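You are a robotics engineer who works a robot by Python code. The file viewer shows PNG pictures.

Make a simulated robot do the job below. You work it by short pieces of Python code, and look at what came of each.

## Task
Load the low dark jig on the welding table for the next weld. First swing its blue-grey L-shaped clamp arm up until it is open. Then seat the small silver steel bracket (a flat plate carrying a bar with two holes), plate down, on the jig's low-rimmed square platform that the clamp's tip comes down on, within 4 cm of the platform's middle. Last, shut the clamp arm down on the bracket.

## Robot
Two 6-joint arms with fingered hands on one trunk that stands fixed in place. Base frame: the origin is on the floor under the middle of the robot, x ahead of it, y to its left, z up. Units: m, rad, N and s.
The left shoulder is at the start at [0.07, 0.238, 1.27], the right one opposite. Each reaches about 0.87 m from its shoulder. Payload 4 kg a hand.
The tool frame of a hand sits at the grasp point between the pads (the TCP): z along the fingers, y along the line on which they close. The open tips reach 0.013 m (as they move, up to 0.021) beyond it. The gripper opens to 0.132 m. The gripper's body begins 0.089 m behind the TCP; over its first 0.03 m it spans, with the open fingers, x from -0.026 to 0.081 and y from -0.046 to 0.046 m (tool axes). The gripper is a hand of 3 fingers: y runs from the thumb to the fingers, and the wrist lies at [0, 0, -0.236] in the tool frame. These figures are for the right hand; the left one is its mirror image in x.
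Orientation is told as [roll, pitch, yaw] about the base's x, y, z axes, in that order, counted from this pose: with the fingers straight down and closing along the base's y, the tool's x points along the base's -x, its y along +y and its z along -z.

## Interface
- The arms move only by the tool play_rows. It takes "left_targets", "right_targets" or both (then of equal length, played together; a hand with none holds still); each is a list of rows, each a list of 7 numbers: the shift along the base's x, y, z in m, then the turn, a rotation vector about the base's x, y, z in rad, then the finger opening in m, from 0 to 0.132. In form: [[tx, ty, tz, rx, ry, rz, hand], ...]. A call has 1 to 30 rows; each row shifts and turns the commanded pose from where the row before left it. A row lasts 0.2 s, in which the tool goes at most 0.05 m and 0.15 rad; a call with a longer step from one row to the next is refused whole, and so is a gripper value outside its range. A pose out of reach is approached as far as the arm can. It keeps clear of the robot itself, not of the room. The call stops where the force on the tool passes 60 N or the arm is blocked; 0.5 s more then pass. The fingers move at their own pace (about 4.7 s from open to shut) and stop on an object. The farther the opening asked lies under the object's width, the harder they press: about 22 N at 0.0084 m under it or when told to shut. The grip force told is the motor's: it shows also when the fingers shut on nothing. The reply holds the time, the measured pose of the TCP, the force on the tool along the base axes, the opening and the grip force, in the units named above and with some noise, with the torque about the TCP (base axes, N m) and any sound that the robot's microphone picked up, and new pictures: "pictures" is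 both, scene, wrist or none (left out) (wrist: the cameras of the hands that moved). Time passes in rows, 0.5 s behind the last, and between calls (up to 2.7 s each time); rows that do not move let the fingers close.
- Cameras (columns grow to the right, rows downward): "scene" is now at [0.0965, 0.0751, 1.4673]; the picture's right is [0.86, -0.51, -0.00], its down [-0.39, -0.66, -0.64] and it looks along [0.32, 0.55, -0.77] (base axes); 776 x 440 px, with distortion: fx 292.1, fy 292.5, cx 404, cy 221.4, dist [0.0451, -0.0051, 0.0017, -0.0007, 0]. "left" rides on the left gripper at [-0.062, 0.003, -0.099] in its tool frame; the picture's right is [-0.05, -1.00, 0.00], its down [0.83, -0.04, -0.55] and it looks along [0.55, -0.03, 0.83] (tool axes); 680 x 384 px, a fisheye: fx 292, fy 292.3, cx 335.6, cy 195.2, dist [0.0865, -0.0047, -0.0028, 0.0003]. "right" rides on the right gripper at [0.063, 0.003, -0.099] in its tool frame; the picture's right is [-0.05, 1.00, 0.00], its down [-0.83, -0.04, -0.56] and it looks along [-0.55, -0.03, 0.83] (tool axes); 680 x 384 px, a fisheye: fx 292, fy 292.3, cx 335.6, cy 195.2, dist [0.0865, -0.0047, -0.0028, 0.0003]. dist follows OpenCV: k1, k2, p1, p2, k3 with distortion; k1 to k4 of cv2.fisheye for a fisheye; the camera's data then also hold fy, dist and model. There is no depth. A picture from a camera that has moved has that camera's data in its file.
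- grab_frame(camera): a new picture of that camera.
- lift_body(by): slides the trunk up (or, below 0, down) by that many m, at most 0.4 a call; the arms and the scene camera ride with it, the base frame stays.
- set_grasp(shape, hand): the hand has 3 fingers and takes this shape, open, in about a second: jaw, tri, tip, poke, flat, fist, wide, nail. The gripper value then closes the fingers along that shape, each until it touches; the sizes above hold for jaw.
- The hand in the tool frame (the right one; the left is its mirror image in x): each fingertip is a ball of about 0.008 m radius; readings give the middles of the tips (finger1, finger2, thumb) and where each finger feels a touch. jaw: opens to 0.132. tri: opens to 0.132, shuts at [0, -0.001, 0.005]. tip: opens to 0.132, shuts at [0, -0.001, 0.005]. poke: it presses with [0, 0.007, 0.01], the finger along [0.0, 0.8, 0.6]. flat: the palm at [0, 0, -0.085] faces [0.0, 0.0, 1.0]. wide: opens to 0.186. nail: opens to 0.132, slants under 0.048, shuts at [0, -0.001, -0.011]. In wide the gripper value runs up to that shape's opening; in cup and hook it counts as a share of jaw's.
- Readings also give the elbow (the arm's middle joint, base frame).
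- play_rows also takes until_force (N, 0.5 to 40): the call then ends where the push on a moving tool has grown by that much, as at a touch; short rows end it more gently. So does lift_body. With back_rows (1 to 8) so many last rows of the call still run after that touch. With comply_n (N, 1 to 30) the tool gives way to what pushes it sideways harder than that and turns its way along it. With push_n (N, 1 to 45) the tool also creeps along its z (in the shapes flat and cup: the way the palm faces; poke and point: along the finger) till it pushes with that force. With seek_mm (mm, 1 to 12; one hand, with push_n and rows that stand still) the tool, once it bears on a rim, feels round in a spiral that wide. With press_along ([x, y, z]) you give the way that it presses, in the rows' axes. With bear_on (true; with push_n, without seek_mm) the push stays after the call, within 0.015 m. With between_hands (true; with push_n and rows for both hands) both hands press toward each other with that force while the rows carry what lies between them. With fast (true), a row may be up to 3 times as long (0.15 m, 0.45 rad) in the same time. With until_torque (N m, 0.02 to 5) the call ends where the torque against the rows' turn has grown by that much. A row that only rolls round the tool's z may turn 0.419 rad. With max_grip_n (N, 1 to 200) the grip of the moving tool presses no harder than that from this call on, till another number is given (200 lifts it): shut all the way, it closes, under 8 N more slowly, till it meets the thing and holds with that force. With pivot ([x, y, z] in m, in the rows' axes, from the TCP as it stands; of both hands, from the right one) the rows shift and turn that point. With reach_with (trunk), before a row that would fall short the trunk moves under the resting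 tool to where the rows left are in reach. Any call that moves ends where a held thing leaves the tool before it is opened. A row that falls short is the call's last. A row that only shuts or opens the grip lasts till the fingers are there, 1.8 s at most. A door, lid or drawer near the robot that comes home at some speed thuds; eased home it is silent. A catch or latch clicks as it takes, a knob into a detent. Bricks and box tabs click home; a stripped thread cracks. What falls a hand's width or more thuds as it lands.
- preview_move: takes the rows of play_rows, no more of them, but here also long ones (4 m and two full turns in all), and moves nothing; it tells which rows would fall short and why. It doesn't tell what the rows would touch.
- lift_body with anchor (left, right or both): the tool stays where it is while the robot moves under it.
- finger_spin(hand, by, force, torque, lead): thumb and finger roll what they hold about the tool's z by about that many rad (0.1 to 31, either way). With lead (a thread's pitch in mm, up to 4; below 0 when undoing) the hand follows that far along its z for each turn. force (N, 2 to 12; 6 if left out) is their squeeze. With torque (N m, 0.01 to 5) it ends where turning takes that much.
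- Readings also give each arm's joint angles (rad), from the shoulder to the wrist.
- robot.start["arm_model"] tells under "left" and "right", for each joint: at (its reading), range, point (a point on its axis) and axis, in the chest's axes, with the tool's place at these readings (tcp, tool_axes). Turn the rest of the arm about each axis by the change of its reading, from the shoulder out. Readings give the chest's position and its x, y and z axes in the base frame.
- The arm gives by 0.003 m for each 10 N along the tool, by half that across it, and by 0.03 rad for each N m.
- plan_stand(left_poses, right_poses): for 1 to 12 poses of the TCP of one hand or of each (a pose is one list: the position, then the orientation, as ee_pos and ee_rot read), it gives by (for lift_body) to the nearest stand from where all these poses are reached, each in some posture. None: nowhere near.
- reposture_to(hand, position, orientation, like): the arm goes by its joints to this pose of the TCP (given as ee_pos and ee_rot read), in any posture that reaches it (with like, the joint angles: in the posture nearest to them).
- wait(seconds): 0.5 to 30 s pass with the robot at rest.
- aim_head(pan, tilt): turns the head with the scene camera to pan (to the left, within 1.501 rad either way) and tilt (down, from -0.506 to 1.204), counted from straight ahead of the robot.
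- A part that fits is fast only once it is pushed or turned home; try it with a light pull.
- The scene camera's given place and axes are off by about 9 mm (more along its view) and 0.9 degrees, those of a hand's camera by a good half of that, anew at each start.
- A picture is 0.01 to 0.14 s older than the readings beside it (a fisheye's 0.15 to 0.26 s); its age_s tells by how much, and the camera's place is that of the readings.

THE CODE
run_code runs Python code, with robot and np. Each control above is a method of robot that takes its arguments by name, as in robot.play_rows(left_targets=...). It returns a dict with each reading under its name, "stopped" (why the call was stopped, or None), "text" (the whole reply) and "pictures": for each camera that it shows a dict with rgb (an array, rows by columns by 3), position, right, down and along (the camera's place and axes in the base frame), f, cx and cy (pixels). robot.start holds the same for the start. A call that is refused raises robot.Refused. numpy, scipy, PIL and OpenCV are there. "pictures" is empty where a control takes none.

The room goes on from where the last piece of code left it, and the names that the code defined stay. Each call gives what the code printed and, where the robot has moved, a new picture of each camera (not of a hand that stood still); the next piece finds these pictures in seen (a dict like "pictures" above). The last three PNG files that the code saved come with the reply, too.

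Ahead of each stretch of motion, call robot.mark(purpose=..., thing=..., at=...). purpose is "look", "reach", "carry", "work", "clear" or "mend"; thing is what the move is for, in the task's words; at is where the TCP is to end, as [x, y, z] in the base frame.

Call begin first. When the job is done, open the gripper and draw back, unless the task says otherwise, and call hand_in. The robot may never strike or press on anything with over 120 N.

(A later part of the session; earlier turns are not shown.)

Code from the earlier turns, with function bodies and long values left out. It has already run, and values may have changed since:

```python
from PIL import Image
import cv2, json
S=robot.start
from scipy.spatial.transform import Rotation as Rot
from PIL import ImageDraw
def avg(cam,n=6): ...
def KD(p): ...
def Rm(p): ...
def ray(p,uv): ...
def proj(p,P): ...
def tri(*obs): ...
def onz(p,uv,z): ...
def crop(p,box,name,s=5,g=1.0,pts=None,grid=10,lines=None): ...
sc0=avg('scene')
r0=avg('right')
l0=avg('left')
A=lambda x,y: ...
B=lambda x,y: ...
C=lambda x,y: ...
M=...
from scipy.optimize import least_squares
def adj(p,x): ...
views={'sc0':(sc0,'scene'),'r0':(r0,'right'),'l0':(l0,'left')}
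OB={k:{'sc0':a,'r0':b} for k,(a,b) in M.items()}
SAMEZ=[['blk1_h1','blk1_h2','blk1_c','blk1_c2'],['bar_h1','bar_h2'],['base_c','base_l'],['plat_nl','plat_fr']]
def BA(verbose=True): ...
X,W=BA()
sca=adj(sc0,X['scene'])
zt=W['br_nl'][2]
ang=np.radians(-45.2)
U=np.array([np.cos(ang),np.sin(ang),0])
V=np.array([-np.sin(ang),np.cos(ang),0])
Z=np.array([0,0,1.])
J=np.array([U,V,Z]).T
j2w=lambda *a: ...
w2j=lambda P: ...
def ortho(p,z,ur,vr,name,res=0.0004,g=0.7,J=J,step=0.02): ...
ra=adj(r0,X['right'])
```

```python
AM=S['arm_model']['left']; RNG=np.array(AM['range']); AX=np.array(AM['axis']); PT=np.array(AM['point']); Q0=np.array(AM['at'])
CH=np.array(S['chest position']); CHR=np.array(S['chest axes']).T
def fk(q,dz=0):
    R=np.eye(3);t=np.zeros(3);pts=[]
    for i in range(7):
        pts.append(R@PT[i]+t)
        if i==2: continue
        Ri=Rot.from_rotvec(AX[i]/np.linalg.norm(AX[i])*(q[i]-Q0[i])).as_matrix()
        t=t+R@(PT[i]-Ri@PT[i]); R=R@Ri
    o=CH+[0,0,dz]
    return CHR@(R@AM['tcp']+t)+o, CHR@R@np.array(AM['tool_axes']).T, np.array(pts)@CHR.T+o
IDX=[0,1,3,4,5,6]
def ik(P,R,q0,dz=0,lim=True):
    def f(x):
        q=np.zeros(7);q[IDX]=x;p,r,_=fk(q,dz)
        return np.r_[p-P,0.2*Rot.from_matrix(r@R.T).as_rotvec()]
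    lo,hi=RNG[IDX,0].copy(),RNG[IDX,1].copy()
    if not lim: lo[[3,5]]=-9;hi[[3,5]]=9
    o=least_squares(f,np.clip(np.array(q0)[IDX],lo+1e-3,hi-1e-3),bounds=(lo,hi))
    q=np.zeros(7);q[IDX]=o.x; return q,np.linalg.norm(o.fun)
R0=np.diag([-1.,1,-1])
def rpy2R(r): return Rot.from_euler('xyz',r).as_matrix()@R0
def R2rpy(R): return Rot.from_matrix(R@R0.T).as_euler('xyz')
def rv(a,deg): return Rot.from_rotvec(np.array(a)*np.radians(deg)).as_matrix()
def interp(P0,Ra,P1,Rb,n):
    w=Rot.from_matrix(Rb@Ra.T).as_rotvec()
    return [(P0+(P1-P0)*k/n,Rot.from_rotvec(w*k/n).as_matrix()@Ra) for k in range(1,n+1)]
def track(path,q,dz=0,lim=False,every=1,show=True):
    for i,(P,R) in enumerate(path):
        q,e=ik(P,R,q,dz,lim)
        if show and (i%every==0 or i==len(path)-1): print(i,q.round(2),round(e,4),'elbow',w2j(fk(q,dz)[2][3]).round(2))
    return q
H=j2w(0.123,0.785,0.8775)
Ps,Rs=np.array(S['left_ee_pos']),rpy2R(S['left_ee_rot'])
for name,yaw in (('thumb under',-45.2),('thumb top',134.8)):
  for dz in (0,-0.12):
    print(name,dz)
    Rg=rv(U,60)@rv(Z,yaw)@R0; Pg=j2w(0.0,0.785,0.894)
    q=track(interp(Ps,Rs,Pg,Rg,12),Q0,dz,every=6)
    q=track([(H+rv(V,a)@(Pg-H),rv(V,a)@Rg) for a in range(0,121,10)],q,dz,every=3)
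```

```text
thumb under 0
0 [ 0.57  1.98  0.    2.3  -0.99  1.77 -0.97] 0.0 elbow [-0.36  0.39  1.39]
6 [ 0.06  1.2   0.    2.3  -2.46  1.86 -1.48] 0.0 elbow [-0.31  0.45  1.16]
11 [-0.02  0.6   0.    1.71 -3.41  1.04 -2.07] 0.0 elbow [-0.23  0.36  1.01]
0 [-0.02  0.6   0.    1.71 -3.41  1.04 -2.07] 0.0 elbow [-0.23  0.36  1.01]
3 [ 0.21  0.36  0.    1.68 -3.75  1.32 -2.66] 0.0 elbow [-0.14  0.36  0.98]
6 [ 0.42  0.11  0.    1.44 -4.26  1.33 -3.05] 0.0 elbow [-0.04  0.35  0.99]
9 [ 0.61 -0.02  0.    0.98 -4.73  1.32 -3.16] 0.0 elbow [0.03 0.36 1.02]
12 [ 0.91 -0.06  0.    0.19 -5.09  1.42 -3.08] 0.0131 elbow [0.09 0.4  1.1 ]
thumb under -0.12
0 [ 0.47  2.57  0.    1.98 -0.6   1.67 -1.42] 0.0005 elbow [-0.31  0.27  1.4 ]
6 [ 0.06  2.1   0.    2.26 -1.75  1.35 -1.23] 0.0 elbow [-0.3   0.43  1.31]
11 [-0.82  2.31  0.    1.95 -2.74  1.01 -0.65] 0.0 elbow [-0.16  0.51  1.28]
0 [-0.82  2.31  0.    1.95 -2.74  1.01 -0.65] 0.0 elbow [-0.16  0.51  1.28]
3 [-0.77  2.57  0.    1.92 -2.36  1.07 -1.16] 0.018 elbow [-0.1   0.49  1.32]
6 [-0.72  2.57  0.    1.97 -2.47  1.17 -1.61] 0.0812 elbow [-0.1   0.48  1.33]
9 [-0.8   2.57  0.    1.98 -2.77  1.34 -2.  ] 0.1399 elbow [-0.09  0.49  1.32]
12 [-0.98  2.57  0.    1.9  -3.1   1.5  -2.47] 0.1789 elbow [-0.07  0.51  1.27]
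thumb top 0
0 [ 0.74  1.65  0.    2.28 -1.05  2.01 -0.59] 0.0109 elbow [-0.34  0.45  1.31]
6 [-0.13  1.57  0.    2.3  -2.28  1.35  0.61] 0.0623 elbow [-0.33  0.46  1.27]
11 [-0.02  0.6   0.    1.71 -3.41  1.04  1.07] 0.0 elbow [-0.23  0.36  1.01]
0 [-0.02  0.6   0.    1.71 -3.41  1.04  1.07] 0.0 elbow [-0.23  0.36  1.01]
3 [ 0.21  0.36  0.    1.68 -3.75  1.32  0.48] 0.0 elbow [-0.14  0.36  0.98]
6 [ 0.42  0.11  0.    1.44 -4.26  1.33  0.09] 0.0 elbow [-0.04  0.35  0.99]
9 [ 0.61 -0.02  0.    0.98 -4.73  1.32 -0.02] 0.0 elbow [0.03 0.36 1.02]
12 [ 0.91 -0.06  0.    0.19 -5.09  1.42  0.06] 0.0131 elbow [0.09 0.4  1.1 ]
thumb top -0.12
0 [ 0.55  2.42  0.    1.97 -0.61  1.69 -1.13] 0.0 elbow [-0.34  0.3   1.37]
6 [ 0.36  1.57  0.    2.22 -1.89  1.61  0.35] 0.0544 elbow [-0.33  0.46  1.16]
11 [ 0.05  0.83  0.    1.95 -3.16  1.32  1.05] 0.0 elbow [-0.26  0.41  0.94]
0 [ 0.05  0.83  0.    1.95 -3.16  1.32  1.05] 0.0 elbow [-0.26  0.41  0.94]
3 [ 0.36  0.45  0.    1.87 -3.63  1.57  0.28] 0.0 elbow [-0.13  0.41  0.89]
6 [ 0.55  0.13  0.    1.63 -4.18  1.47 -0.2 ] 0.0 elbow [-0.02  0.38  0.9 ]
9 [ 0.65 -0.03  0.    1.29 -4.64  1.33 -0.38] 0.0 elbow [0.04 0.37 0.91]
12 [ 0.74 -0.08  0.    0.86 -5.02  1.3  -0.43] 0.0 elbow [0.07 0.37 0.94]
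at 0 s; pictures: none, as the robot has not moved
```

```python
al,be=28,12
Rg=rv(Z,-be)@rv(U,90-al)@rv(Z,-45.2)@R0; Pg=j2w(0.002,0.784,0.896)
print(J.T@Rg)
Ppre=Pg-0.10*Rg[:,2]+0.05*Z
print(w2j(Ppre))
qpre,e=ik(Ppre,Rg,[0,0.6,0,1.7,-0.27,-1.04,1.07]);print(qpre,e)
for s in np.linspace(0,1,11):
    p,r,pts=fk(Q0+(qpre-Q0)*s); print(round(s,1),w2j(p).round(3),np.linalg.norm(np.cross(p-Ps,(Ppre-Ps)/np.linalg.norm(Ppre-Ps))).round(3),w2j(pts[3]).round(2),w2j(pts[5]).round(2))
q=track(interp(Ppre,Rg,Pg,Rg,4),qpre,every=4)
q=track([(H+rv(V,a)@(Pg-H),rv(V,a)@Rg) for a in range(0,121,10)],q,every=3)
Po,Ro=H+rv(V,90)@(Pg-H),rv(V,90)@Rg
Rpl=rv(U,25)@rv(Z,-135.2)@R0; Rpk=rv(Z,-104.8)@Rpl
Ppk=np.array([0.419,0.30,0.82]); Ppl=j2w(-0.04,0.895,0.89)
print('to bracket')
q=track(interp(Po,Ro,Po-0.06*Ro[:,2],Ro,2)+interp(Po-0.06*Ro[:,2],Ro,Ppk+0.1*Z,Rpk,12)+[(Ppk,Rpk)],q,every=2)
print('carry')
q=track(interp(Ppk+0.15*Z,Rpk,Ppl+0.08*Z,Rpl,12)+[(Ppl,Rpl)],q,every=3)
for n,uv in dict(a=(392,163.5),b=(397.5,164),c=(400.5,156),d=(392.5,171),e=(393,196.5)).items(): print(n,[w2j(onz(sca,uv,z)).round(3) for z in (0.883,0.95,0.97,1.0)])
crop(sc0,(350,0,490,175),'a.png',6,0.7)
```

```text
[[-0.9781  0.0976  0.1836]
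 [ 0.2079  0.4592  0.8637]
 [-0.      0.8829 -0.4695]]
[-0.0164  0.6976  0.9929]
[-0.6124  1.5709  0.      2.2448 -0.0461 -1.1898  1.9059] 0.004430974167364622
0.0 [-0.071  0.441  1.267] 0.001 [-0.37  0.36  1.42] [-0.07  0.44  1.5 ]
0.1 [0.005 0.433 1.245] 0.077 [-0.35  0.38  1.42] [-0.05  0.47  1.47]
0.2 [0.075 0.427 1.237] 0.147 [-0.34  0.41  1.41] [-0.04  0.49  1.44]
0.3 [0.135 0.432 1.239] 0.204 [-0.33  0.43  1.39] [-0.02  0.5   1.4 ]
0.4 [0.182 0.455 1.242] 0.246 [-0.32  0.44  1.38] [-0.02  0.52  1.36]
0.5 [0.211 0.498 1.237] 0.271 [-0.32  0.46  1.36] [-0.01  0.52  1.31]
0.6 [0.217 0.554 1.217] 0.273 [-0.32  0.46  1.34] [-0.01  0.53  1.27]
0.7 [0.198 0.613 1.177] 0.248 [-0.31  0.47  1.31] [-0.02  0.53  1.22]
0.8 [0.152 0.664 1.12 ] 0.193 [-0.32  0.47  1.29] [-0.02  0.52  1.18]
0.9 [0.079 0.695 1.054] 0.109 [-0.32  0.47  1.27] [-0.04  0.51  1.14]
1.0 [-0.014  0.698  0.991] 0.003 [-0.33  0.46  1.25] [-0.05  0.49  1.1 ]
0 [-0.43  1.18  0.    2.13 -0.08 -1.08  1.5 ] 0.0 elbow [-0.35  0.41  1.15]
3 [-0.14  0.74  0.    1.74 -0.15 -0.81  1.07] 0.0 elbow [-0.28  0.37  1.03]
0 [-0.14  0.74  0.    1.74 -0.15 -0.81  1.07] 0.0 elbow [-0.28  0.37  1.03]
3 [ 0.13  0.51  0.    1.79 -0.32 -1.26  0.38] 0.0 elbow [-0.18  0.38  1.  ]
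6 [ 0.39  0.18  0.    1.58 -0.84 -1.36 -0.15] 0.0 elbow [-0.06  0.36  0.99]
9 [ 0.59 -0.02  0.    1.14 -1.35 -1.33 -0.31] 0.0 elbow [0.03 0.36 1.02]
12 [ 0.97 -0.08  0.    0.19 -1.76 -1.41 -0.13] 0.0071 elbow [0.1  0.4  1.11]
to bracket
0 [ 0.56 -0.08  0.    1.2  -1.4  -1.35 -0.34] 0.0 elbow [0.04 0.34 1.02]
2 [ 0.37 -0.16  0.    1.52 -1.35 -1.25 -0.62] 0.0 elbow [0.02 0.28 0.99]
4 [ 0.13 -0.12  0.    1.91 -0.94 -1.13 -1.13] 0.0 elbow [-0.04  0.24  0.96]
6 [-0.03  0.1   0.    2.17 -0.41 -1.25 -1.48] 0.0 elbow [-0.13  0.25  0.95]
8 [-0.13  0.5   0.    2.29  0.15 -1.35 -1.52] 0.0 elbow [-0.23  0.32  0.99]
10 [-0.21  0.94  0.    2.28  0.69 -1.2  -1.57] 0.0 elbow [-0.31  0.39  1.08]
12 [-0.19  1.06  0.    2.19  1.13 -1.22 -1.94] 0.0 elbow [-0.32  0.42  1.11]
14 [-0.17  0.68  0.    1.94  1.   -1.39 -2.4 ] 0.0 elbow [-0.27  0.35  1.02]
carry
0 [-0.15  1.33  0.    2.14  1.44 -1.17 -1.94] 0.0 elbow [-0.33  0.45  1.19]
3 [-0.32  1.65  0.    1.97  1.53 -0.81 -1.59] 0.0 elbow [-0.32  0.47  1.29]
6 [-0.59  2.01  0.    1.74  1.72 -0.5  -1.22] 0.0 elbow [-0.25  0.49  1.37]
9 [-0.88  2.27  0.    1.37  2.14 -0.43 -1.07] 0.0 elbow [-0.17  0.52  1.38]
12 [-1.15  2.34  0.    1.18  2.22 -0.29 -0.79] 0.0393 elbow [-0.13  0.53  1.33]
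a [array([-0.205,  0.809,  0.883]), array([-0.18,  0.73,  0.95]), array([-0.172,  0.706,  0.97 ]), array([-0.161,  0.671,  1.   ])]
b [array([-0.188,  0.812,  0.883]), array([-0.165,  0.732,  0.95 ]), array([-0.158,  0.708,  0.97 ]), array([-0.147,  0.673,  1.   ])]
c [array([-0.19 ,  0.852,  0.883]), array([-0.166,  0.768,  0.95 ]), array([-0.159,  0.743,  0.97 ]), array([-0.149,  0.705,  1.   ])]
d [array([-0.194,  0.776,  0.883]), array([-0.17,  0.7 ,  0.95]), array([-0.163,  0.678,  0.97 ]), array([-0.152,  0.644,  1.   ])]
e [array([-0.161,  0.672,  0.883]), array([-0.141,  0.609,  0.95 ]), array([-0.135,  0.59 ,  0.97 ]), array([-0.126,  0.562,  1.   ])]
at 0 s; pictures: a.png
```

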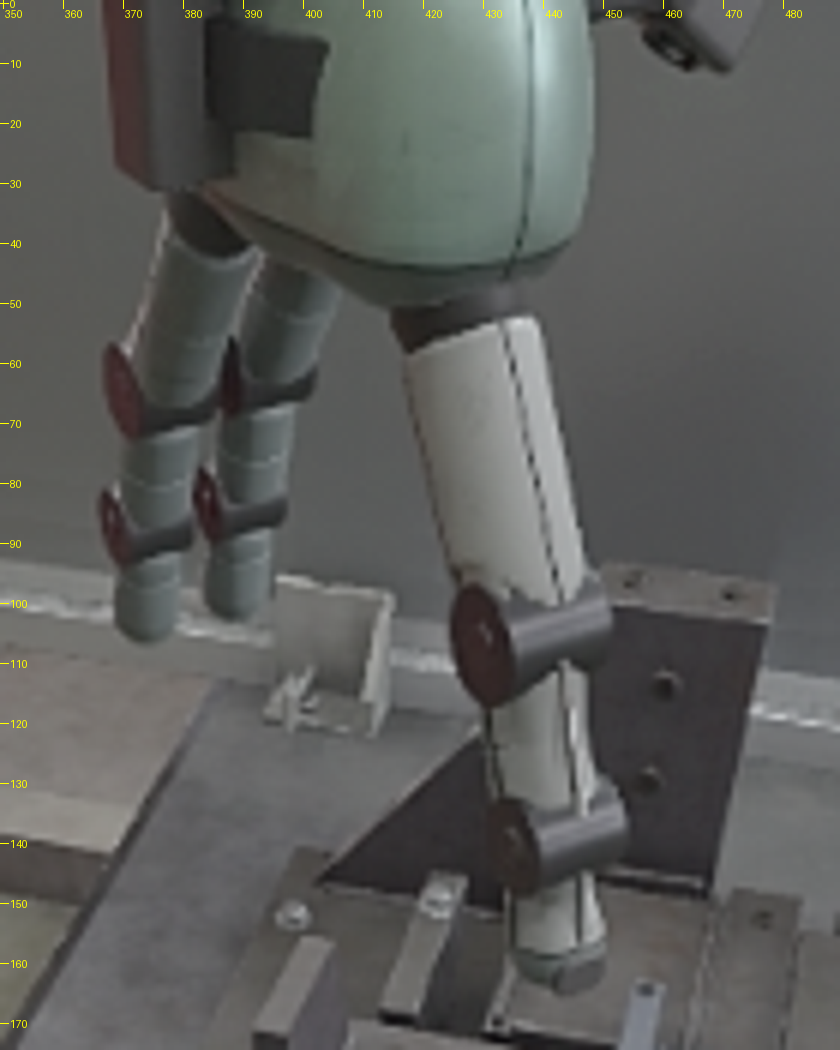

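```python
rng=np.random.default_rng(0)
def allik(P,R,dz=0,n=24):
    out=[]
    for i in range(n):
        q,e=ik(P,R,rng.uniform(RNG[:,0],RNG[:,1]+1e-9),dz)
        if e<1e-3 and not any(np.abs(q-o).max()<0.05 for o in out): out.append(q)
    return sorted(out,key=lambda q:(round(q[1],1),q[5]))
for dz in (0,-0.1):
  for n,(P,R) in dict(grasp=(Pg,Rg),open=(Po,Ro),pick=(Ppk,Rpk),pickup=(Ppk+0.12*Z,Rpk),above=(Ppl+0.05*Z,Rpl),place=(Ppl,Rpl)).items():
    print(dz,n); 
    for q in allik(P,R,dz): print('   ',q.round(2))
```

```text
0 grasp
    [-0.14  0.74  0.    1.74 -0.15 -0.81  1.07]
0 open
    [ 0.59 -0.02  0.    1.14 -1.35 -1.33 -0.31]
    [ 0.59 -0.02  0.    1.14  1.79  1.33  2.83]
0 pick
    [-0.17  0.68  0.    1.94  1.   -1.39 -2.4 ]
    [-0.17  0.68  0.    1.94 -2.15  1.39  0.74]
0 pickup
    [-0.1   1.05  0.    2.16 -1.85  1.38  1.03]
    [-0.1   1.05  0.    2.16  1.29 -1.38 -2.11]
    [-0.64  2.09  0.    2.16  1.91 -0.37 -2.15]
    [-0.64  2.09  0.    2.16 -1.23  0.37  0.99]
0 above
    [ 0.74  0.72  0.    0.94  0.37 -1.38 -1.2 ]
    [ 0.74  0.72  0.    0.94 -2.78  1.38  1.94]
0 place
    [ 0.72  0.68  0.    0.83  0.35 -1.25 -1.21]
    [ 0.72  0.68  0.    0.83 -2.79  1.25  1.93]
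-0.1 grasp
    [-0.15  1.05  0.    1.95  0.08 -1.02  1.18]
    [-0.81  2.09  0.    1.95  0.06 -0.94  2.4 ]
-0.1 open
    [ 0.66 -0.02  0.    1.34 -1.3  -1.4  -0.59]
    [ 0.66 -0.02  0.    1.34  1.84  1.4   2.56]
-0.1 pick
    [-0.12  0.98  0.    2.13  1.24 -1.4  -2.15]
    [-0.12  0.98  0.    2.13 -1.91  1.4   0.99]
    [-0.74  2.16  0.    2.13  1.98 -0.26 -2.21]
    [-0.74  2.16  0.    2.13 -1.16  0.26  0.94]
-0.1 pickup
    [ 0.04  1.37  0.    2.23  1.61 -1.32 -1.97]
    [ 0.04  1.37  0.    2.23 -1.53  1.32  1.17]
    [-0.15  1.77  0.    2.23 -1.31  0.93  1.1 ]
-0.1 above
    [ 0.88  0.76  0.    1.03  0.35 -1.59 -1.23]
    [ 0.88  0.76  0.    1.03 -2.79  1.59  1.91]
    [-0.95  2.38  0.    1.03  2.43 -0.68 -1.05]
    [-0.95  2.38  0.    1.03 -0.72  0.68  2.1 ]
-0.1 place
    [ 0.79  0.75  0.    1.    0.37 -1.49 -1.21]
    [ 0.79  0.75  0.    1.   -2.77  1.49  1.93]
    [-1.08  2.4   0.    1.    2.5  -0.58 -1.07]
    [-1.08  2.39  0.    1.   -0.64  0.58  2.08]
at 0 s; pictures: none, as the robot has not moved
```

```python
for pj,al_,be_ in [((0.03,0.70,1.01),28,0),((0.03,0.72,1.01),28,0),((0.03,0.72,1.01),28,6),((0.02,0.72,1.0),28,0),((0.02,0.72,1.0),20,6),((0.02,0.73,1.0),35,0),((0.02,0.72,1.0),28,-10)]:
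    R=rv(Z,-be_)@rv(U,90-al_)@rv(Z,-45.2)@R0; P=j2w(pj)
    q,e=ik(P,R,[0,0.6,0,1.7,-0.27,-1.04,1.07])
    pp=np.array([fk(Q0+(q-Q0)*s)[0] for s in np.linspace(0,1,21)])
    print(pj,al_,be_,q.round(2),round(e,4),np.linalg.norm(np.cross(pp-Ps,(P-Ps)/np.linalg.norm(P-Ps)),axis=1).max().round(3),pp[:,2].min().round(3), np.linalg.norm(pp-S['right_ee_pos'],axis=1).min().round(2))
```

```text
(0.03, 0.7, 1.01) 28 0 [-0.04  0.56  0.    2.18 -0.3  -1.45  0.95] 0.0 0.32 1.01 0.25
(0.03, 0.72, 1.01) 28 0 [-0.    0.59  0.    2.12 -0.26 -1.42  0.96] 0.0 0.323 1.01 0.26
(0.03, 0.72, 1.01) 28 6 [-0.08  0.75  0.    2.15 -0.13 -1.34  1.03] 0.0 0.314 1.01 0.25
(0.02, 0.72, 1.0) 28 0 [-0.05  0.64  0.    2.12 -0.24 -1.4   1.01] 0.0 0.321 1.0 0.25
(0.02, 0.72, 1.0) 20 6 [-0.19  0.71  0.    2.14 -0.35 -1.19  1.14] 0.0 0.301 1.0 0.24
(0.02, 0.73, 1.0) 35 0 [ 0.03  0.71  0.    2.08 -0.05 -1.48  0.99] 0.0 0.332 1.0 0.27
(0.02, 0.72, 1.0) 28 -10 [ 0.07  0.44  0.    2.05 -0.46 -1.5   0.95] 0.0 0.336 1.0 0.26
at 0 s; pictures: none, as the robot has not moved
```

```python
Rpre=rv(Z,-6)@rv(U,90-28)@rv(Z,-45.2)@R0; Ppre=j2w(0.015,0.72,1.0)
qpre,e=ik(Ppre,Rpre,[0,0.6,0,1.7,-0.27,-1.04,1.07]); print(qpre,e)
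robot.mark(purpose='reach',thing='clamp arm',at=Ppre.tolist())
try:
    r=robot.reposture_to(hand='left',position=Ppre.tolist(),orientation=R2rpy(Rpre).tolist(),like=qpre.tolist()); print(r['text'])
except robot.Refused as ex: print('refused',ex)
```

```text
[-0.1522  0.841   0.      2.155  -0.1048 -1.3006  1.1312] 9.027796042338136e-09
time: 7.1
left_ee_pos: [0.5213, 0.4965, 0.9994]
left_ee_rot: [1.082, -0.001, -0.892]
left_contact_force: [1.1, 0.1, 0.5]
left_ft_torque: [-0.02, 0.0, 0.02]
left_width: 0.1317
left_finger_force: 0.2
left_shape: jaw
left_fingertips: [[-0.0117, 0.0744, 0.0045], [0.0125, 0.0744, 0.0047], [0.0003, -0.0749, 0.0046]]
left_joint angles: [-0.157, 0.852, 0.0, 2.168, -0.105, -1.311, 1.141]
left_elbow: [0.0658, 0.48, 1.0566]
right_ee_pos: [0.6166, 0.0047, 1.264]
right_ee_rot: [-0.001, 0.002, 0.0]
right_contact_force: [-0.3, -0.5, -0.1]
right_ft_torque: [-0.02, -0.01, 0.01]
right_width: 0.1319
right_finger_force: 0.1
right_shape: jaw
right_fingertips: [[0.0115, 0.0739, 0.005], [-0.0123, 0.0742, 0.0043], [-0.0004, -0.0748, 0.0037]]
right_joint angles: [1.901, -0.387, 0.0, 0.14, 0.134, -2.014, -1.145]
right_elbow: [0.3424, -0.1146, 1.3948]
trunk travel left (down, up): [-0.716, 0.224]
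chest position: [0.0032, 0.0022, 1.2708]
chest axes: [[1.0, 0.0, -0.0025], [0.0, 1.0, -0.0014], [0.0025, 0.0014, 1.0]]
head pan, tilt: [1.035, 0.88]
at 7 s; pictures: scene, left
```

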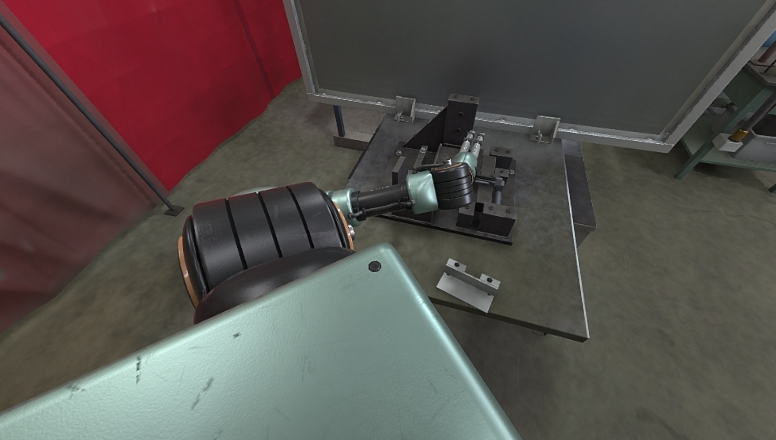

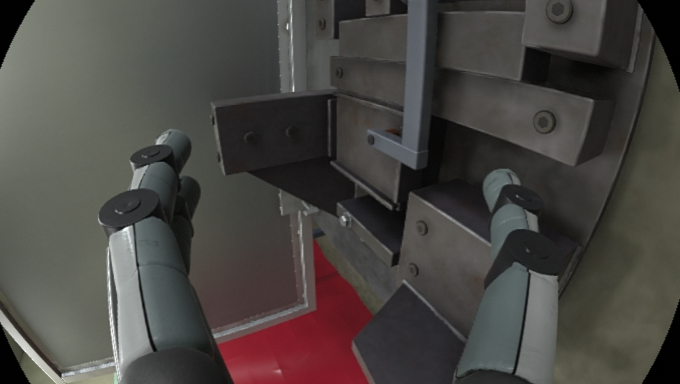

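```python
l1=avg('left'); r1=avg('right'); sc1=avg('scene')
crop(l1,(310,50,470,250),'a.png',6,0.65)
crop(l1,(400,0,660,200),'b.png',4,0.65)
crop(r1,(440,0,680,200),'c.png',4,0.7,grid=20)
```

```text
at 7 s; pictures: a.png, b.png, c.png
```

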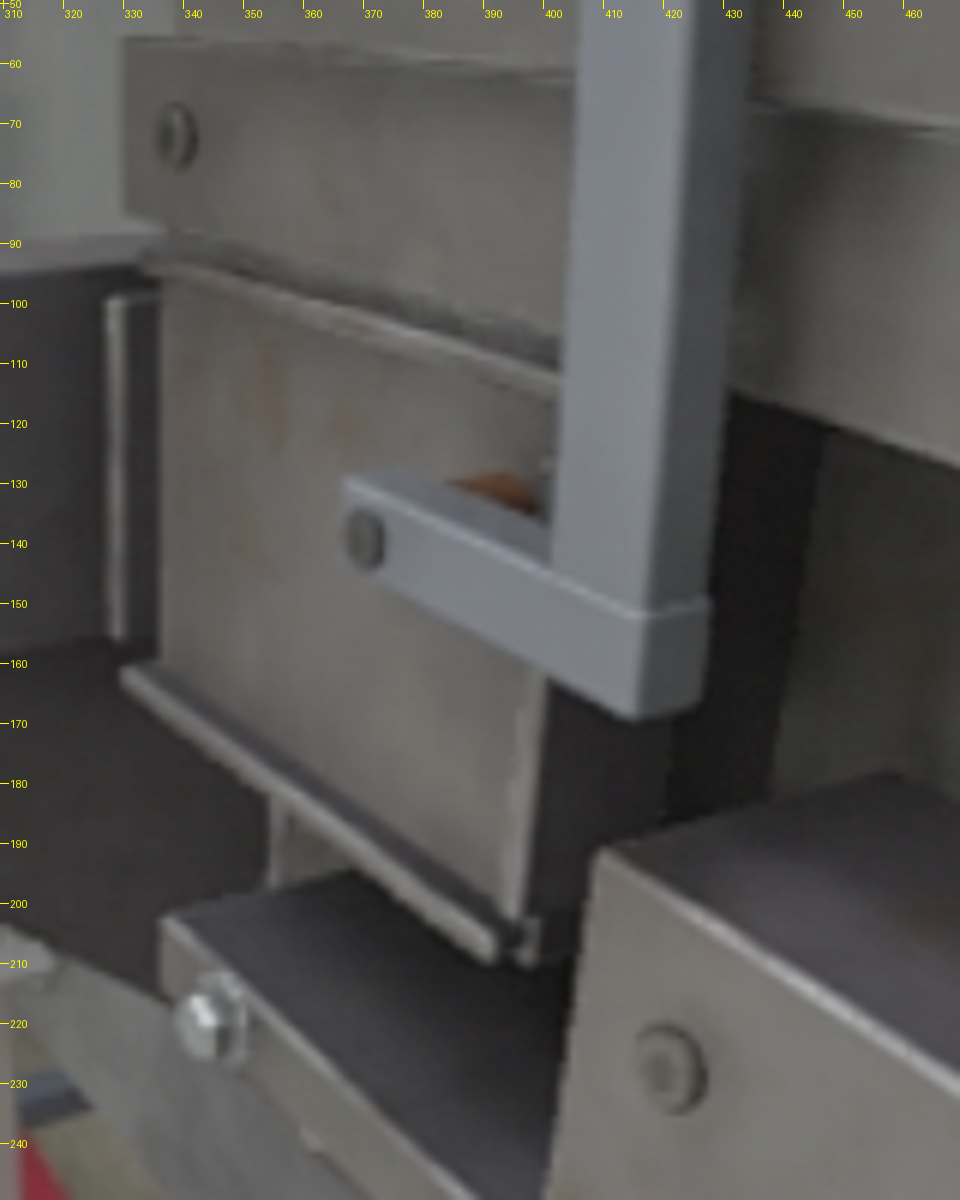

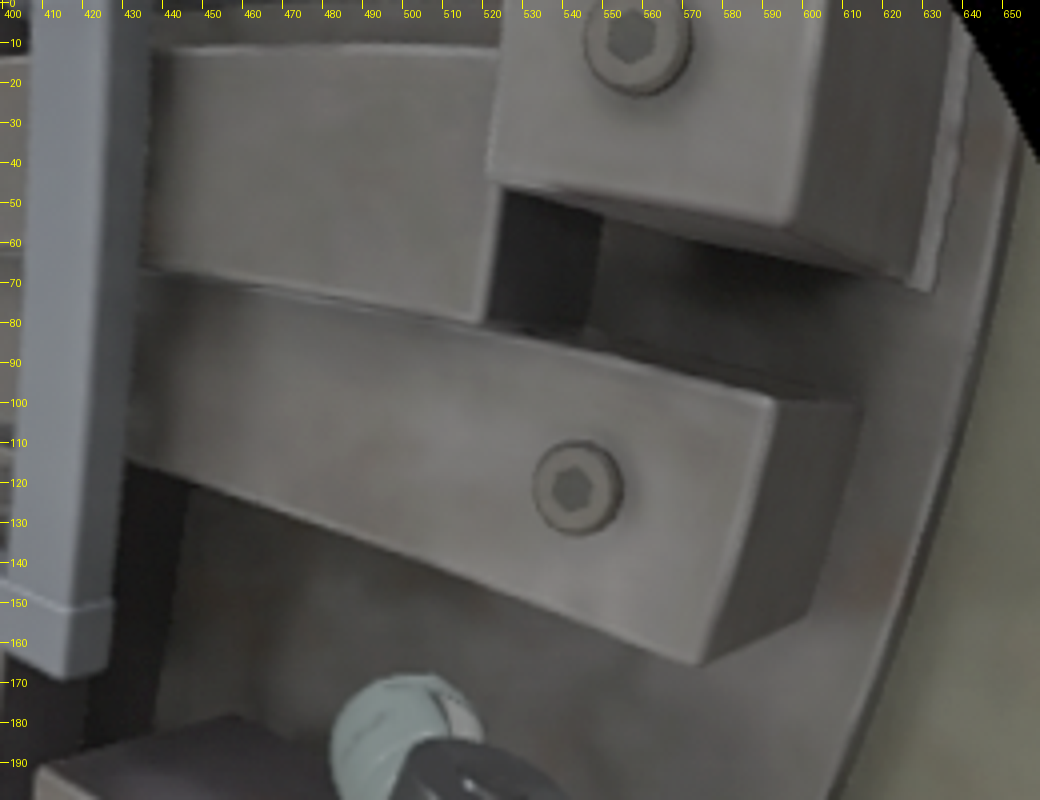

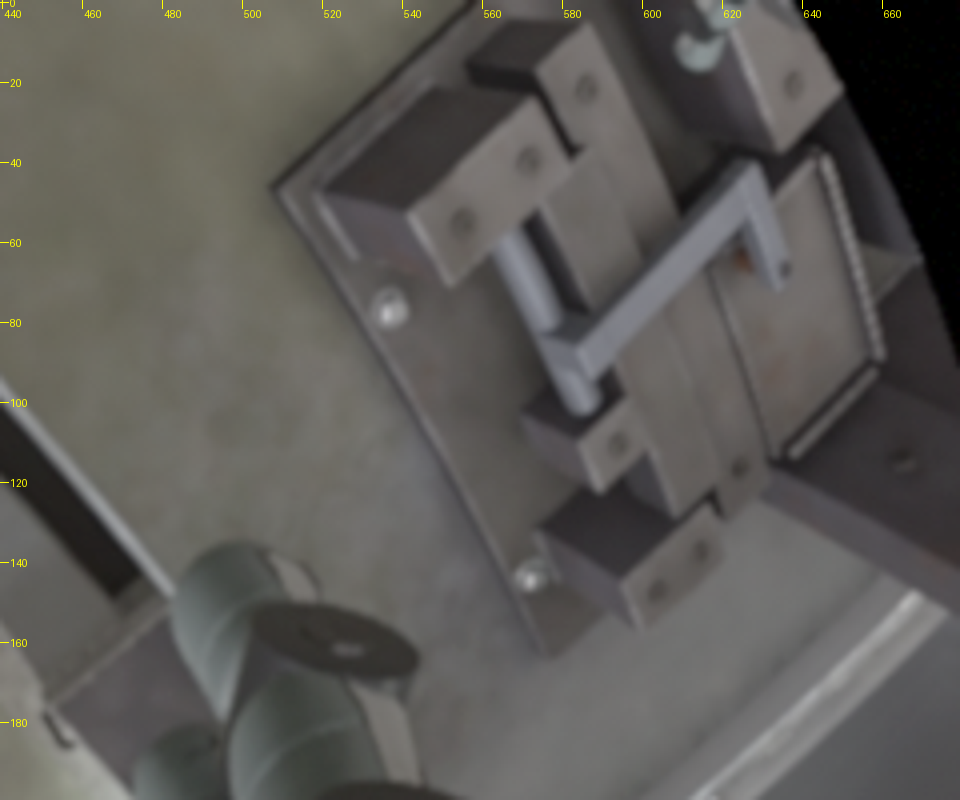

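```python
def mk(x0,y0,s): return lambda x,y:(x0+x/s-.5,y0+y/s-.5)
a=mk(310,50,6); b=mk(400,0,4)
views['l1']=(l1,'left')
for k,uv in dict(bar_h2=a(175,136),tip_h=a(363,539),arm_corner_out=a(634,719),arm_corner_in=a(550,567),big_c=a(598,850),big_h=a(669,1069),bar_h1=b(576,488),blk1_h1=b(636,40),blk1_c2=b(793,224)).items(): OB[k]['l1']=uv
OB['bar_c1']={'l1':b(773,401),'sc0':A(574,772),'r0':B(304,120)}
OB['bar_c2']={'l1':b(699,664),'sc0':A(438,744),'r0':B(399,35)}
OB['bolt_m']={'l1':a(205,1020),'sc0':A(118,183)}
OB.pop('plat_nl');OB.pop('plat_fr')
SAMEZ=[['blk1_h1','blk1_h2'],['blk1_c','blk1_c2'],['bar_h1','bar_h2'],['base_c','base_l'],['bar_c1','bar_c2']]
X,W=BA()
for k in W: print(k,w2j(W[k]))
la=adj(l1,X['left']); sca=adj(sc0,X['scene']); ra=adj(r0,X['right'])
def tips(r): return np.array(r['left_fingertips'])@rpy2R(r['left_ee_rot']).T+r['left_ee_pos']
def circ(p,P,rad):
    d=P-p['position'];d/=np.linalg.norm(d);e=np.cross(d,[0.1,0.2,1]);e/=np.linalg.norm(e);f=np.cross(d,e)
    return proj(p,[P+rad*(np.cos(t)*e+np.sin(t)*f) for t in np.linspace(0,6.284,30)])
crop(la,(120,100,560,260),'a.png',3,0.7,lines=[circ(la,P,0.008) for P in tips(r)],grid=20)
s1=adj(sc1,X['scene']); crop(s1,(420,100,520,190),'b.png',10,0.7,lines=[circ(s1,P,0.008) for P in tips(r)])
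s1=adj(r1,X['right']); crop(s1,(580,0,660,60),'c.png',8,0.7,lines=[circ(s1,P,0.008) for P in tips(r)])
```

```text
{'scene': array([ 0.0102, -0.0022, -0.0155, -0.0007,  0.001 ,  0.0025]), 'right': array([ 0.0026, -0.0008,  0.001 ,  0.0007,  0.0002, -0.0003]), 'left': array([-0.0021, -0.0004, -0.0057, -0.0011, -0.0008, -0.0031])} 9.21820823660628
blk1_h1 [0.563  0.4181 0.8943] [0.1, 0.5, 0.1]
blk1_h2 [0.5944 0.3866 0.8942] [0.3, 0.5]
bar_h1 [0.5248 0.4648 0.8742] [0.0, 0.6, 0.1]
bar_h2 [0.7016 0.6411 0.8745] [0.0, 0.3, 0.1]
blk2_h [0.6904 0.518  0.8916] [0.0, 0.0]
blk3_h1 [0.7442 0.6018 0.8962] [0.2, 0.3]
blk3_h2 [0.7681 0.5788 0.8958] [0.1, 0.2]
big_h [0.4964 0.5999 0.8839] [0.2, 0.4, 0.1]
tip_h [0.5868 0.5981 0.9018] [0.2, 0.4, 0.2]
arm_corner_out [0.5393 0.5601 0.9   ] [0.1, 0.4, 0.2]
arm_corner_in [0.5633 0.5625 0.9007] [0.3, 0.5, 0.3]
arm_root_near [0.6437 0.4603 0.9035] [0.3, 0.4]
arm_root_far [0.6556 0.4725 0.9051] [0.0, 0.0]
blk1_c [0.5938 0.3568 0.8921] [0.1, 0.1]
blk1_c2 [0.534  0.4158 0.8922] [0.1, 0.2, 0.0]
bolt [0.7976 0.558  0.8166] [0.2, 0.2]
big_c [0.5309 0.5981 0.8827] [0.1, 0.2, 0.1]
base_c [0.596  0.3386 0.8082] [0.5, 0.7]
table_c [0.5686 0.0687 0.8001] [0.1, 0.3]
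base_l [0.2944 0.6448 0.8082] [0.1, 0.1]
bolt_l [0.3686 0.6926 0.8164] [0.0, 0.0]
br_nl [0.3424 0.336  0.7998] [0.1, 0.2]
bar_c1 [0.5213 0.4339 0.8709] [0.2, 0.6, 0.4]
bar_c2 [0.4942 0.461  0.8711] [0.3, 0.4, 0.5]
bolt_m [0.5393 0.7178 0.8977] [0.3, 0.5]
blk1_h1 [0.1    0.6941 0.8943]
blk1_h2 [0.1445 0.6942 0.8942]
bar_h1 [0.04   0.6999 0.8742]
bar_h2 [0.0394 0.9496 0.8745]
blk2_h [0.1189 0.8548 0.8916]
blk3_h1 [0.0974 0.9521 0.8962]
blk3_h2 [0.1305 0.9529 0.8958]
big_h [-0.0759  0.7749  0.8839]
tip_h [-0.0109  0.8379  0.9018]
arm_corner_out [-0.0174  0.7773  0.9   ]
arm_corner_in [-0.0023  0.7961  0.9007]
arm_root_near [0.127  0.7811 0.9035]
arm_root_far [0.1267 0.7982 0.9051]
blk1_c [0.1652 0.6727 0.8921]
blk1_c2 [0.0812 0.6719 0.8922]
bolt [0.1661 0.9592 0.8166]
big_c [-0.0503  0.7981  0.8827]
base_c [0.1797 0.6615 0.8082]
table_c [0.3519 0.4518 0.8001]
base_l [-0.2501  0.6633  0.8082]
bolt_l [-0.2317  0.7495  0.8164]
br_nl [0.0029 0.4797 0.7998]
bar_c1 [0.0594 0.6757 0.8709]
bar_c2 [0.0212 0.6755 0.8711]
bolt_m [-0.1293  0.8884  0.8977]
at 7 s; pictures: a.png, b.png, c.png
```

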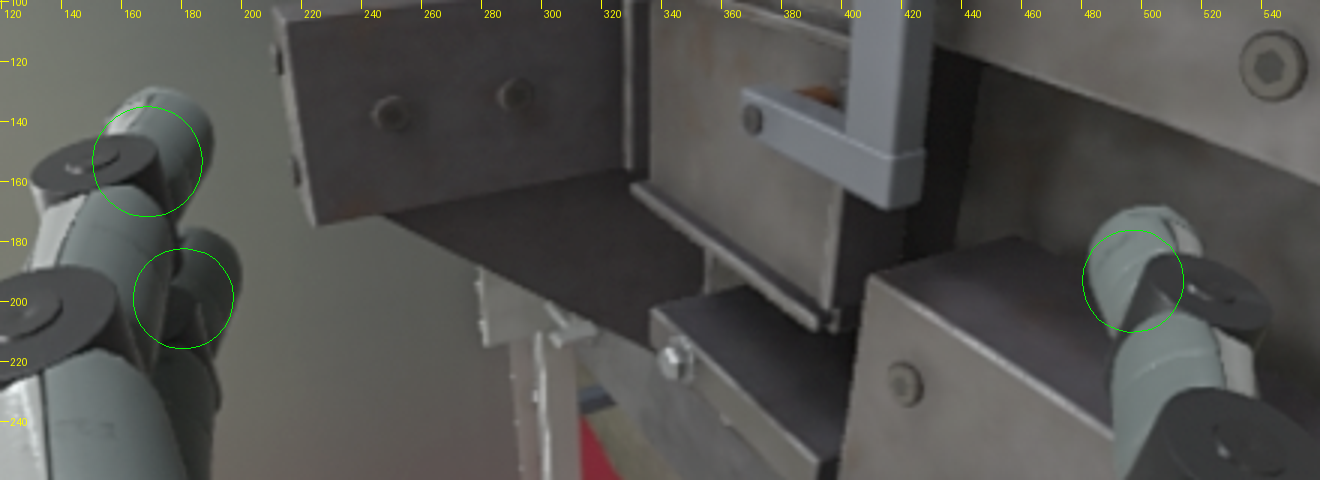

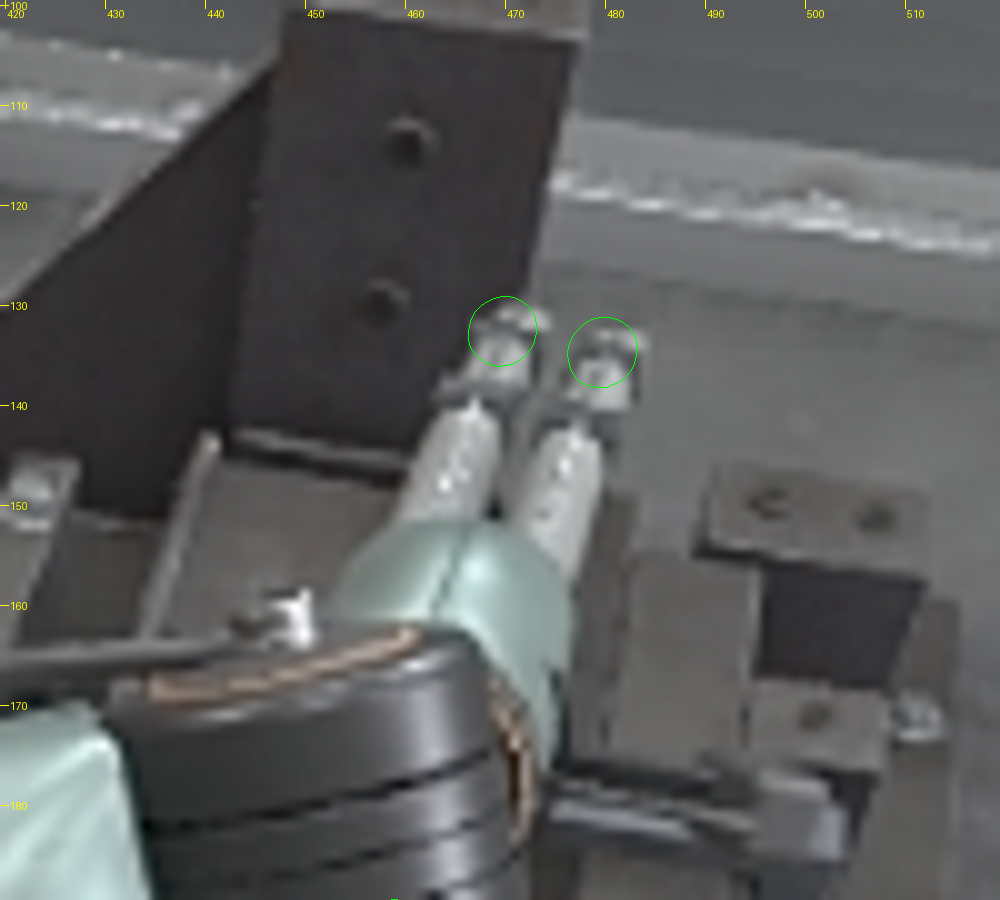

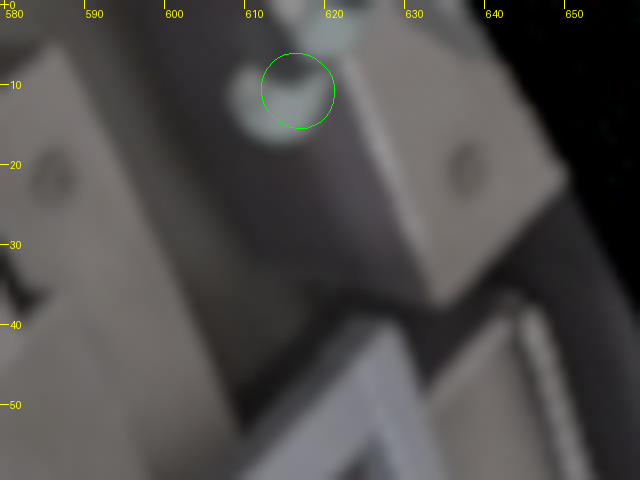

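```python
views['sc1']=(sc1,'scene'); views['r1']=(r1,'right')
T1=tips(r); T0=tips(S)
KN=[('l1',T1[0],(171.5,147),2),('l1',T1[1],(183,192),2),('l1',T1[2],(501.5,187),2),('sc1',T1[1],(470,132.6),.7),('sc1',T1[0],(480.3,134.8),.7),('r1',T1[2],(613.8,11.8),1),
    ('sc0',T0[1],(373.7,101.5),1),('sc0',T0[0],(388.8,98.2),1),('sc0',T0[2],(442.3,156.2),1.5)]
def BA(verbose=True):
    cams=['scene','right','left']; ks=[k for k in OB if len(OB[k])>1]; vs=list(views)
    P0=[tri(*[(views[v][0],uv) for v,uv in OB[k].items()])[0] for k in ks]; n0=18+6*len(vs)
    def unpack(x):
        X={c:x[6*i:6*i+6] for i,c in enumerate(cams)}
        CV={v:adj(views[v][0],X[views[v][1]]+x[18+6*i:24+6*i]) for i,v in enumerate(vs)}
        return X,CV,dict(zip(ks,x[n0:].reshape(-1,3)))
    def res(x):
        X,CV,P=unpack(x); r=[]
        for v,(p,c) in views.items():
            kk=[k for k in ks if v in OB[k]]
            if kk: r+=list((proj(CV[v],[P[k] for k in kk])-np.array([OB[k][v] for k in kk])).ravel()/(0.4 if c=='scene' else 0.6))
        for v,T,uv,s in KN: r+=list((proj(CV[v],T)[0]-uv)/s)
        for c in cams:
            s=1 if c=='scene' else .55
            r+=list(X[c][:3]/(0.009*s))+list(X[c][3:]/(np.array([.004,.004,.007])*s))
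        r+=list((x[18:n0].reshape(-1,6)/np.array([.001,.001,.001,.0004,.0004,.0004])).ravel())
        for g in SAMEZ:
            z=np.array([P[k][2] for k in g if k in P]); r+=list((z-z.mean())/0.001)
        return np.array(r)
    o=least_squares(res,np.r_[np.zeros(n0),np.ravel(P0)],loss='soft_l1',f_scale=2,x_scale=0.01)
    X,CV,P=unpack(o.x); print(X,o.cost)
    if verbose:
        for k in ks: print(k,w2j(P[k]),[round(float(np.linalg.norm(proj(CV[v],P[k])[0]-uv)),1) for v,uv in OB[k].items()])
        print([(proj(CV[v],T)[0]-uv).round(1) for v,T,uv,s in KN])
    return X,CV,P
X,CV,W=BA()
def onpl(p,uv,n,c):
    o,d=ray(p,uv); return o+d*(c-o@n)/(d@n)
vn=w2j(W['arm_corner_out'])[1]
print('section',[w2j(onpl(CV['l1'],uv,V,vn)) for uv in (a(703,706),a(712,600),a(643,614),a(694,0),a(752,0))])
ortho(CV['sc0'],0.875,(-0.12,0.2),(0.68,1.0),'a.png',res=0.00032); ortho(CV['r0'],0.875,(-0.12,0.2),(0.68,1.0),'b.png',res=0.00032); ortho(CV['l1'],0.868,(-0.12,0.2),(0.68,1.0),'c.png',res=0.00032)
```

```text
{'scene': array([ 0.0124, -0.0014, -0.014 , -0.0041,  0.0018,  0.001 ]), 'right': array([ 0.0042,  0.0007,  0.0019,  0.0012,  0.0001, -0.0024]), 'left': array([-0.0022, -0.0021, -0.0055, -0.0024,  0.0021, -0.0026])} 17.298745887596983
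blk1_h1 [0.0973 0.6942 0.8955] [0.0, 0.5, 0.1]
blk1_h2 [0.1418 0.6943 0.8953] [0.3, 0.4]
bar_h1 [0.0371 0.7    0.8756] [0.1, 0.5, 0.2]
bar_h2 [0.0367 0.9501 0.8762] [0.1, 0.3, 0.1]
blk2_h [0.1163 0.8549 0.8933] [0.0, 0.0]
blk3_h1 [0.0949 0.9521 0.8981] [0.2, 0.3]
blk3_h2 [0.1281 0.9529 0.8977] [0.1, 0.2]
big_h [-0.0789  0.7751  0.8857] [0.2, 0.4, 0.1]
tip_h [-0.0138  0.8381  0.9035] [0.2, 0.4, 0.2]
arm_corner_out [-0.0203  0.7774  0.9017] [0.1, 0.4, 0.2]
arm_corner_in [-0.005   0.7961  0.9026] [0.3, 0.6, 0.4]
arm_root_near [0.1244 0.7812 0.9049] [0.3, 0.5]
arm_root_far [0.1241 0.7983 0.9066] [0.0, 0.0]
blk1_c [0.1625 0.6727 0.8932] [0.2, 0.2]
blk1_c2 [0.0784 0.672  0.8934] [0.2, 0.3, 0.0]
bolt [0.1636 0.9589 0.8186] [0.1, 0.2]
big_c [-0.0532  0.7982  0.8846] [0.1, 0.2, 0.1]
base_c [0.1769 0.6613 0.8098] [0.4, 0.7]
table_c [0.3494 0.4515 0.7997] [0.1, 0.3]
base_l [-0.2535  0.6631  0.81  ] [0.2, 0.2]
bolt_l [-0.2343  0.7483  0.8199] [0.0, 0.0]
br_nl [-0.0006  0.4791  0.8013] [0.1, 0.1]
bar_c1 [0.0566 0.6757 0.8722] [0.3, 0.6, 0.3]
bar_c2 [0.0182 0.6756 0.8724] [0.3, 0.4, 0.5]
bolt_m [-0.1321  0.8884  0.8997] [0.4, 0.5]
[array([ 0.1, -0.3]), array([0.2, 1.1]), array([-1.1,  0.1]), array([0.4, 0.4]), array([0.1, 0.3]), array([ 1. , -0.1]), array([-0.3,  0.1]), array([-0.1, -0.9]), array([-0.7,  1.1])]
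section [array([-0.0207,  0.7774,  0.8889]), array([-0.0055,  0.7774,  0.8902]), array([-0.0057,  0.7774,  0.9024]), array([0.0686, 0.7774, 0.9045]), array([0.0692, 0.7774, 0.8952])]
at 7 s; pictures: a.png, b.png, c.png
```

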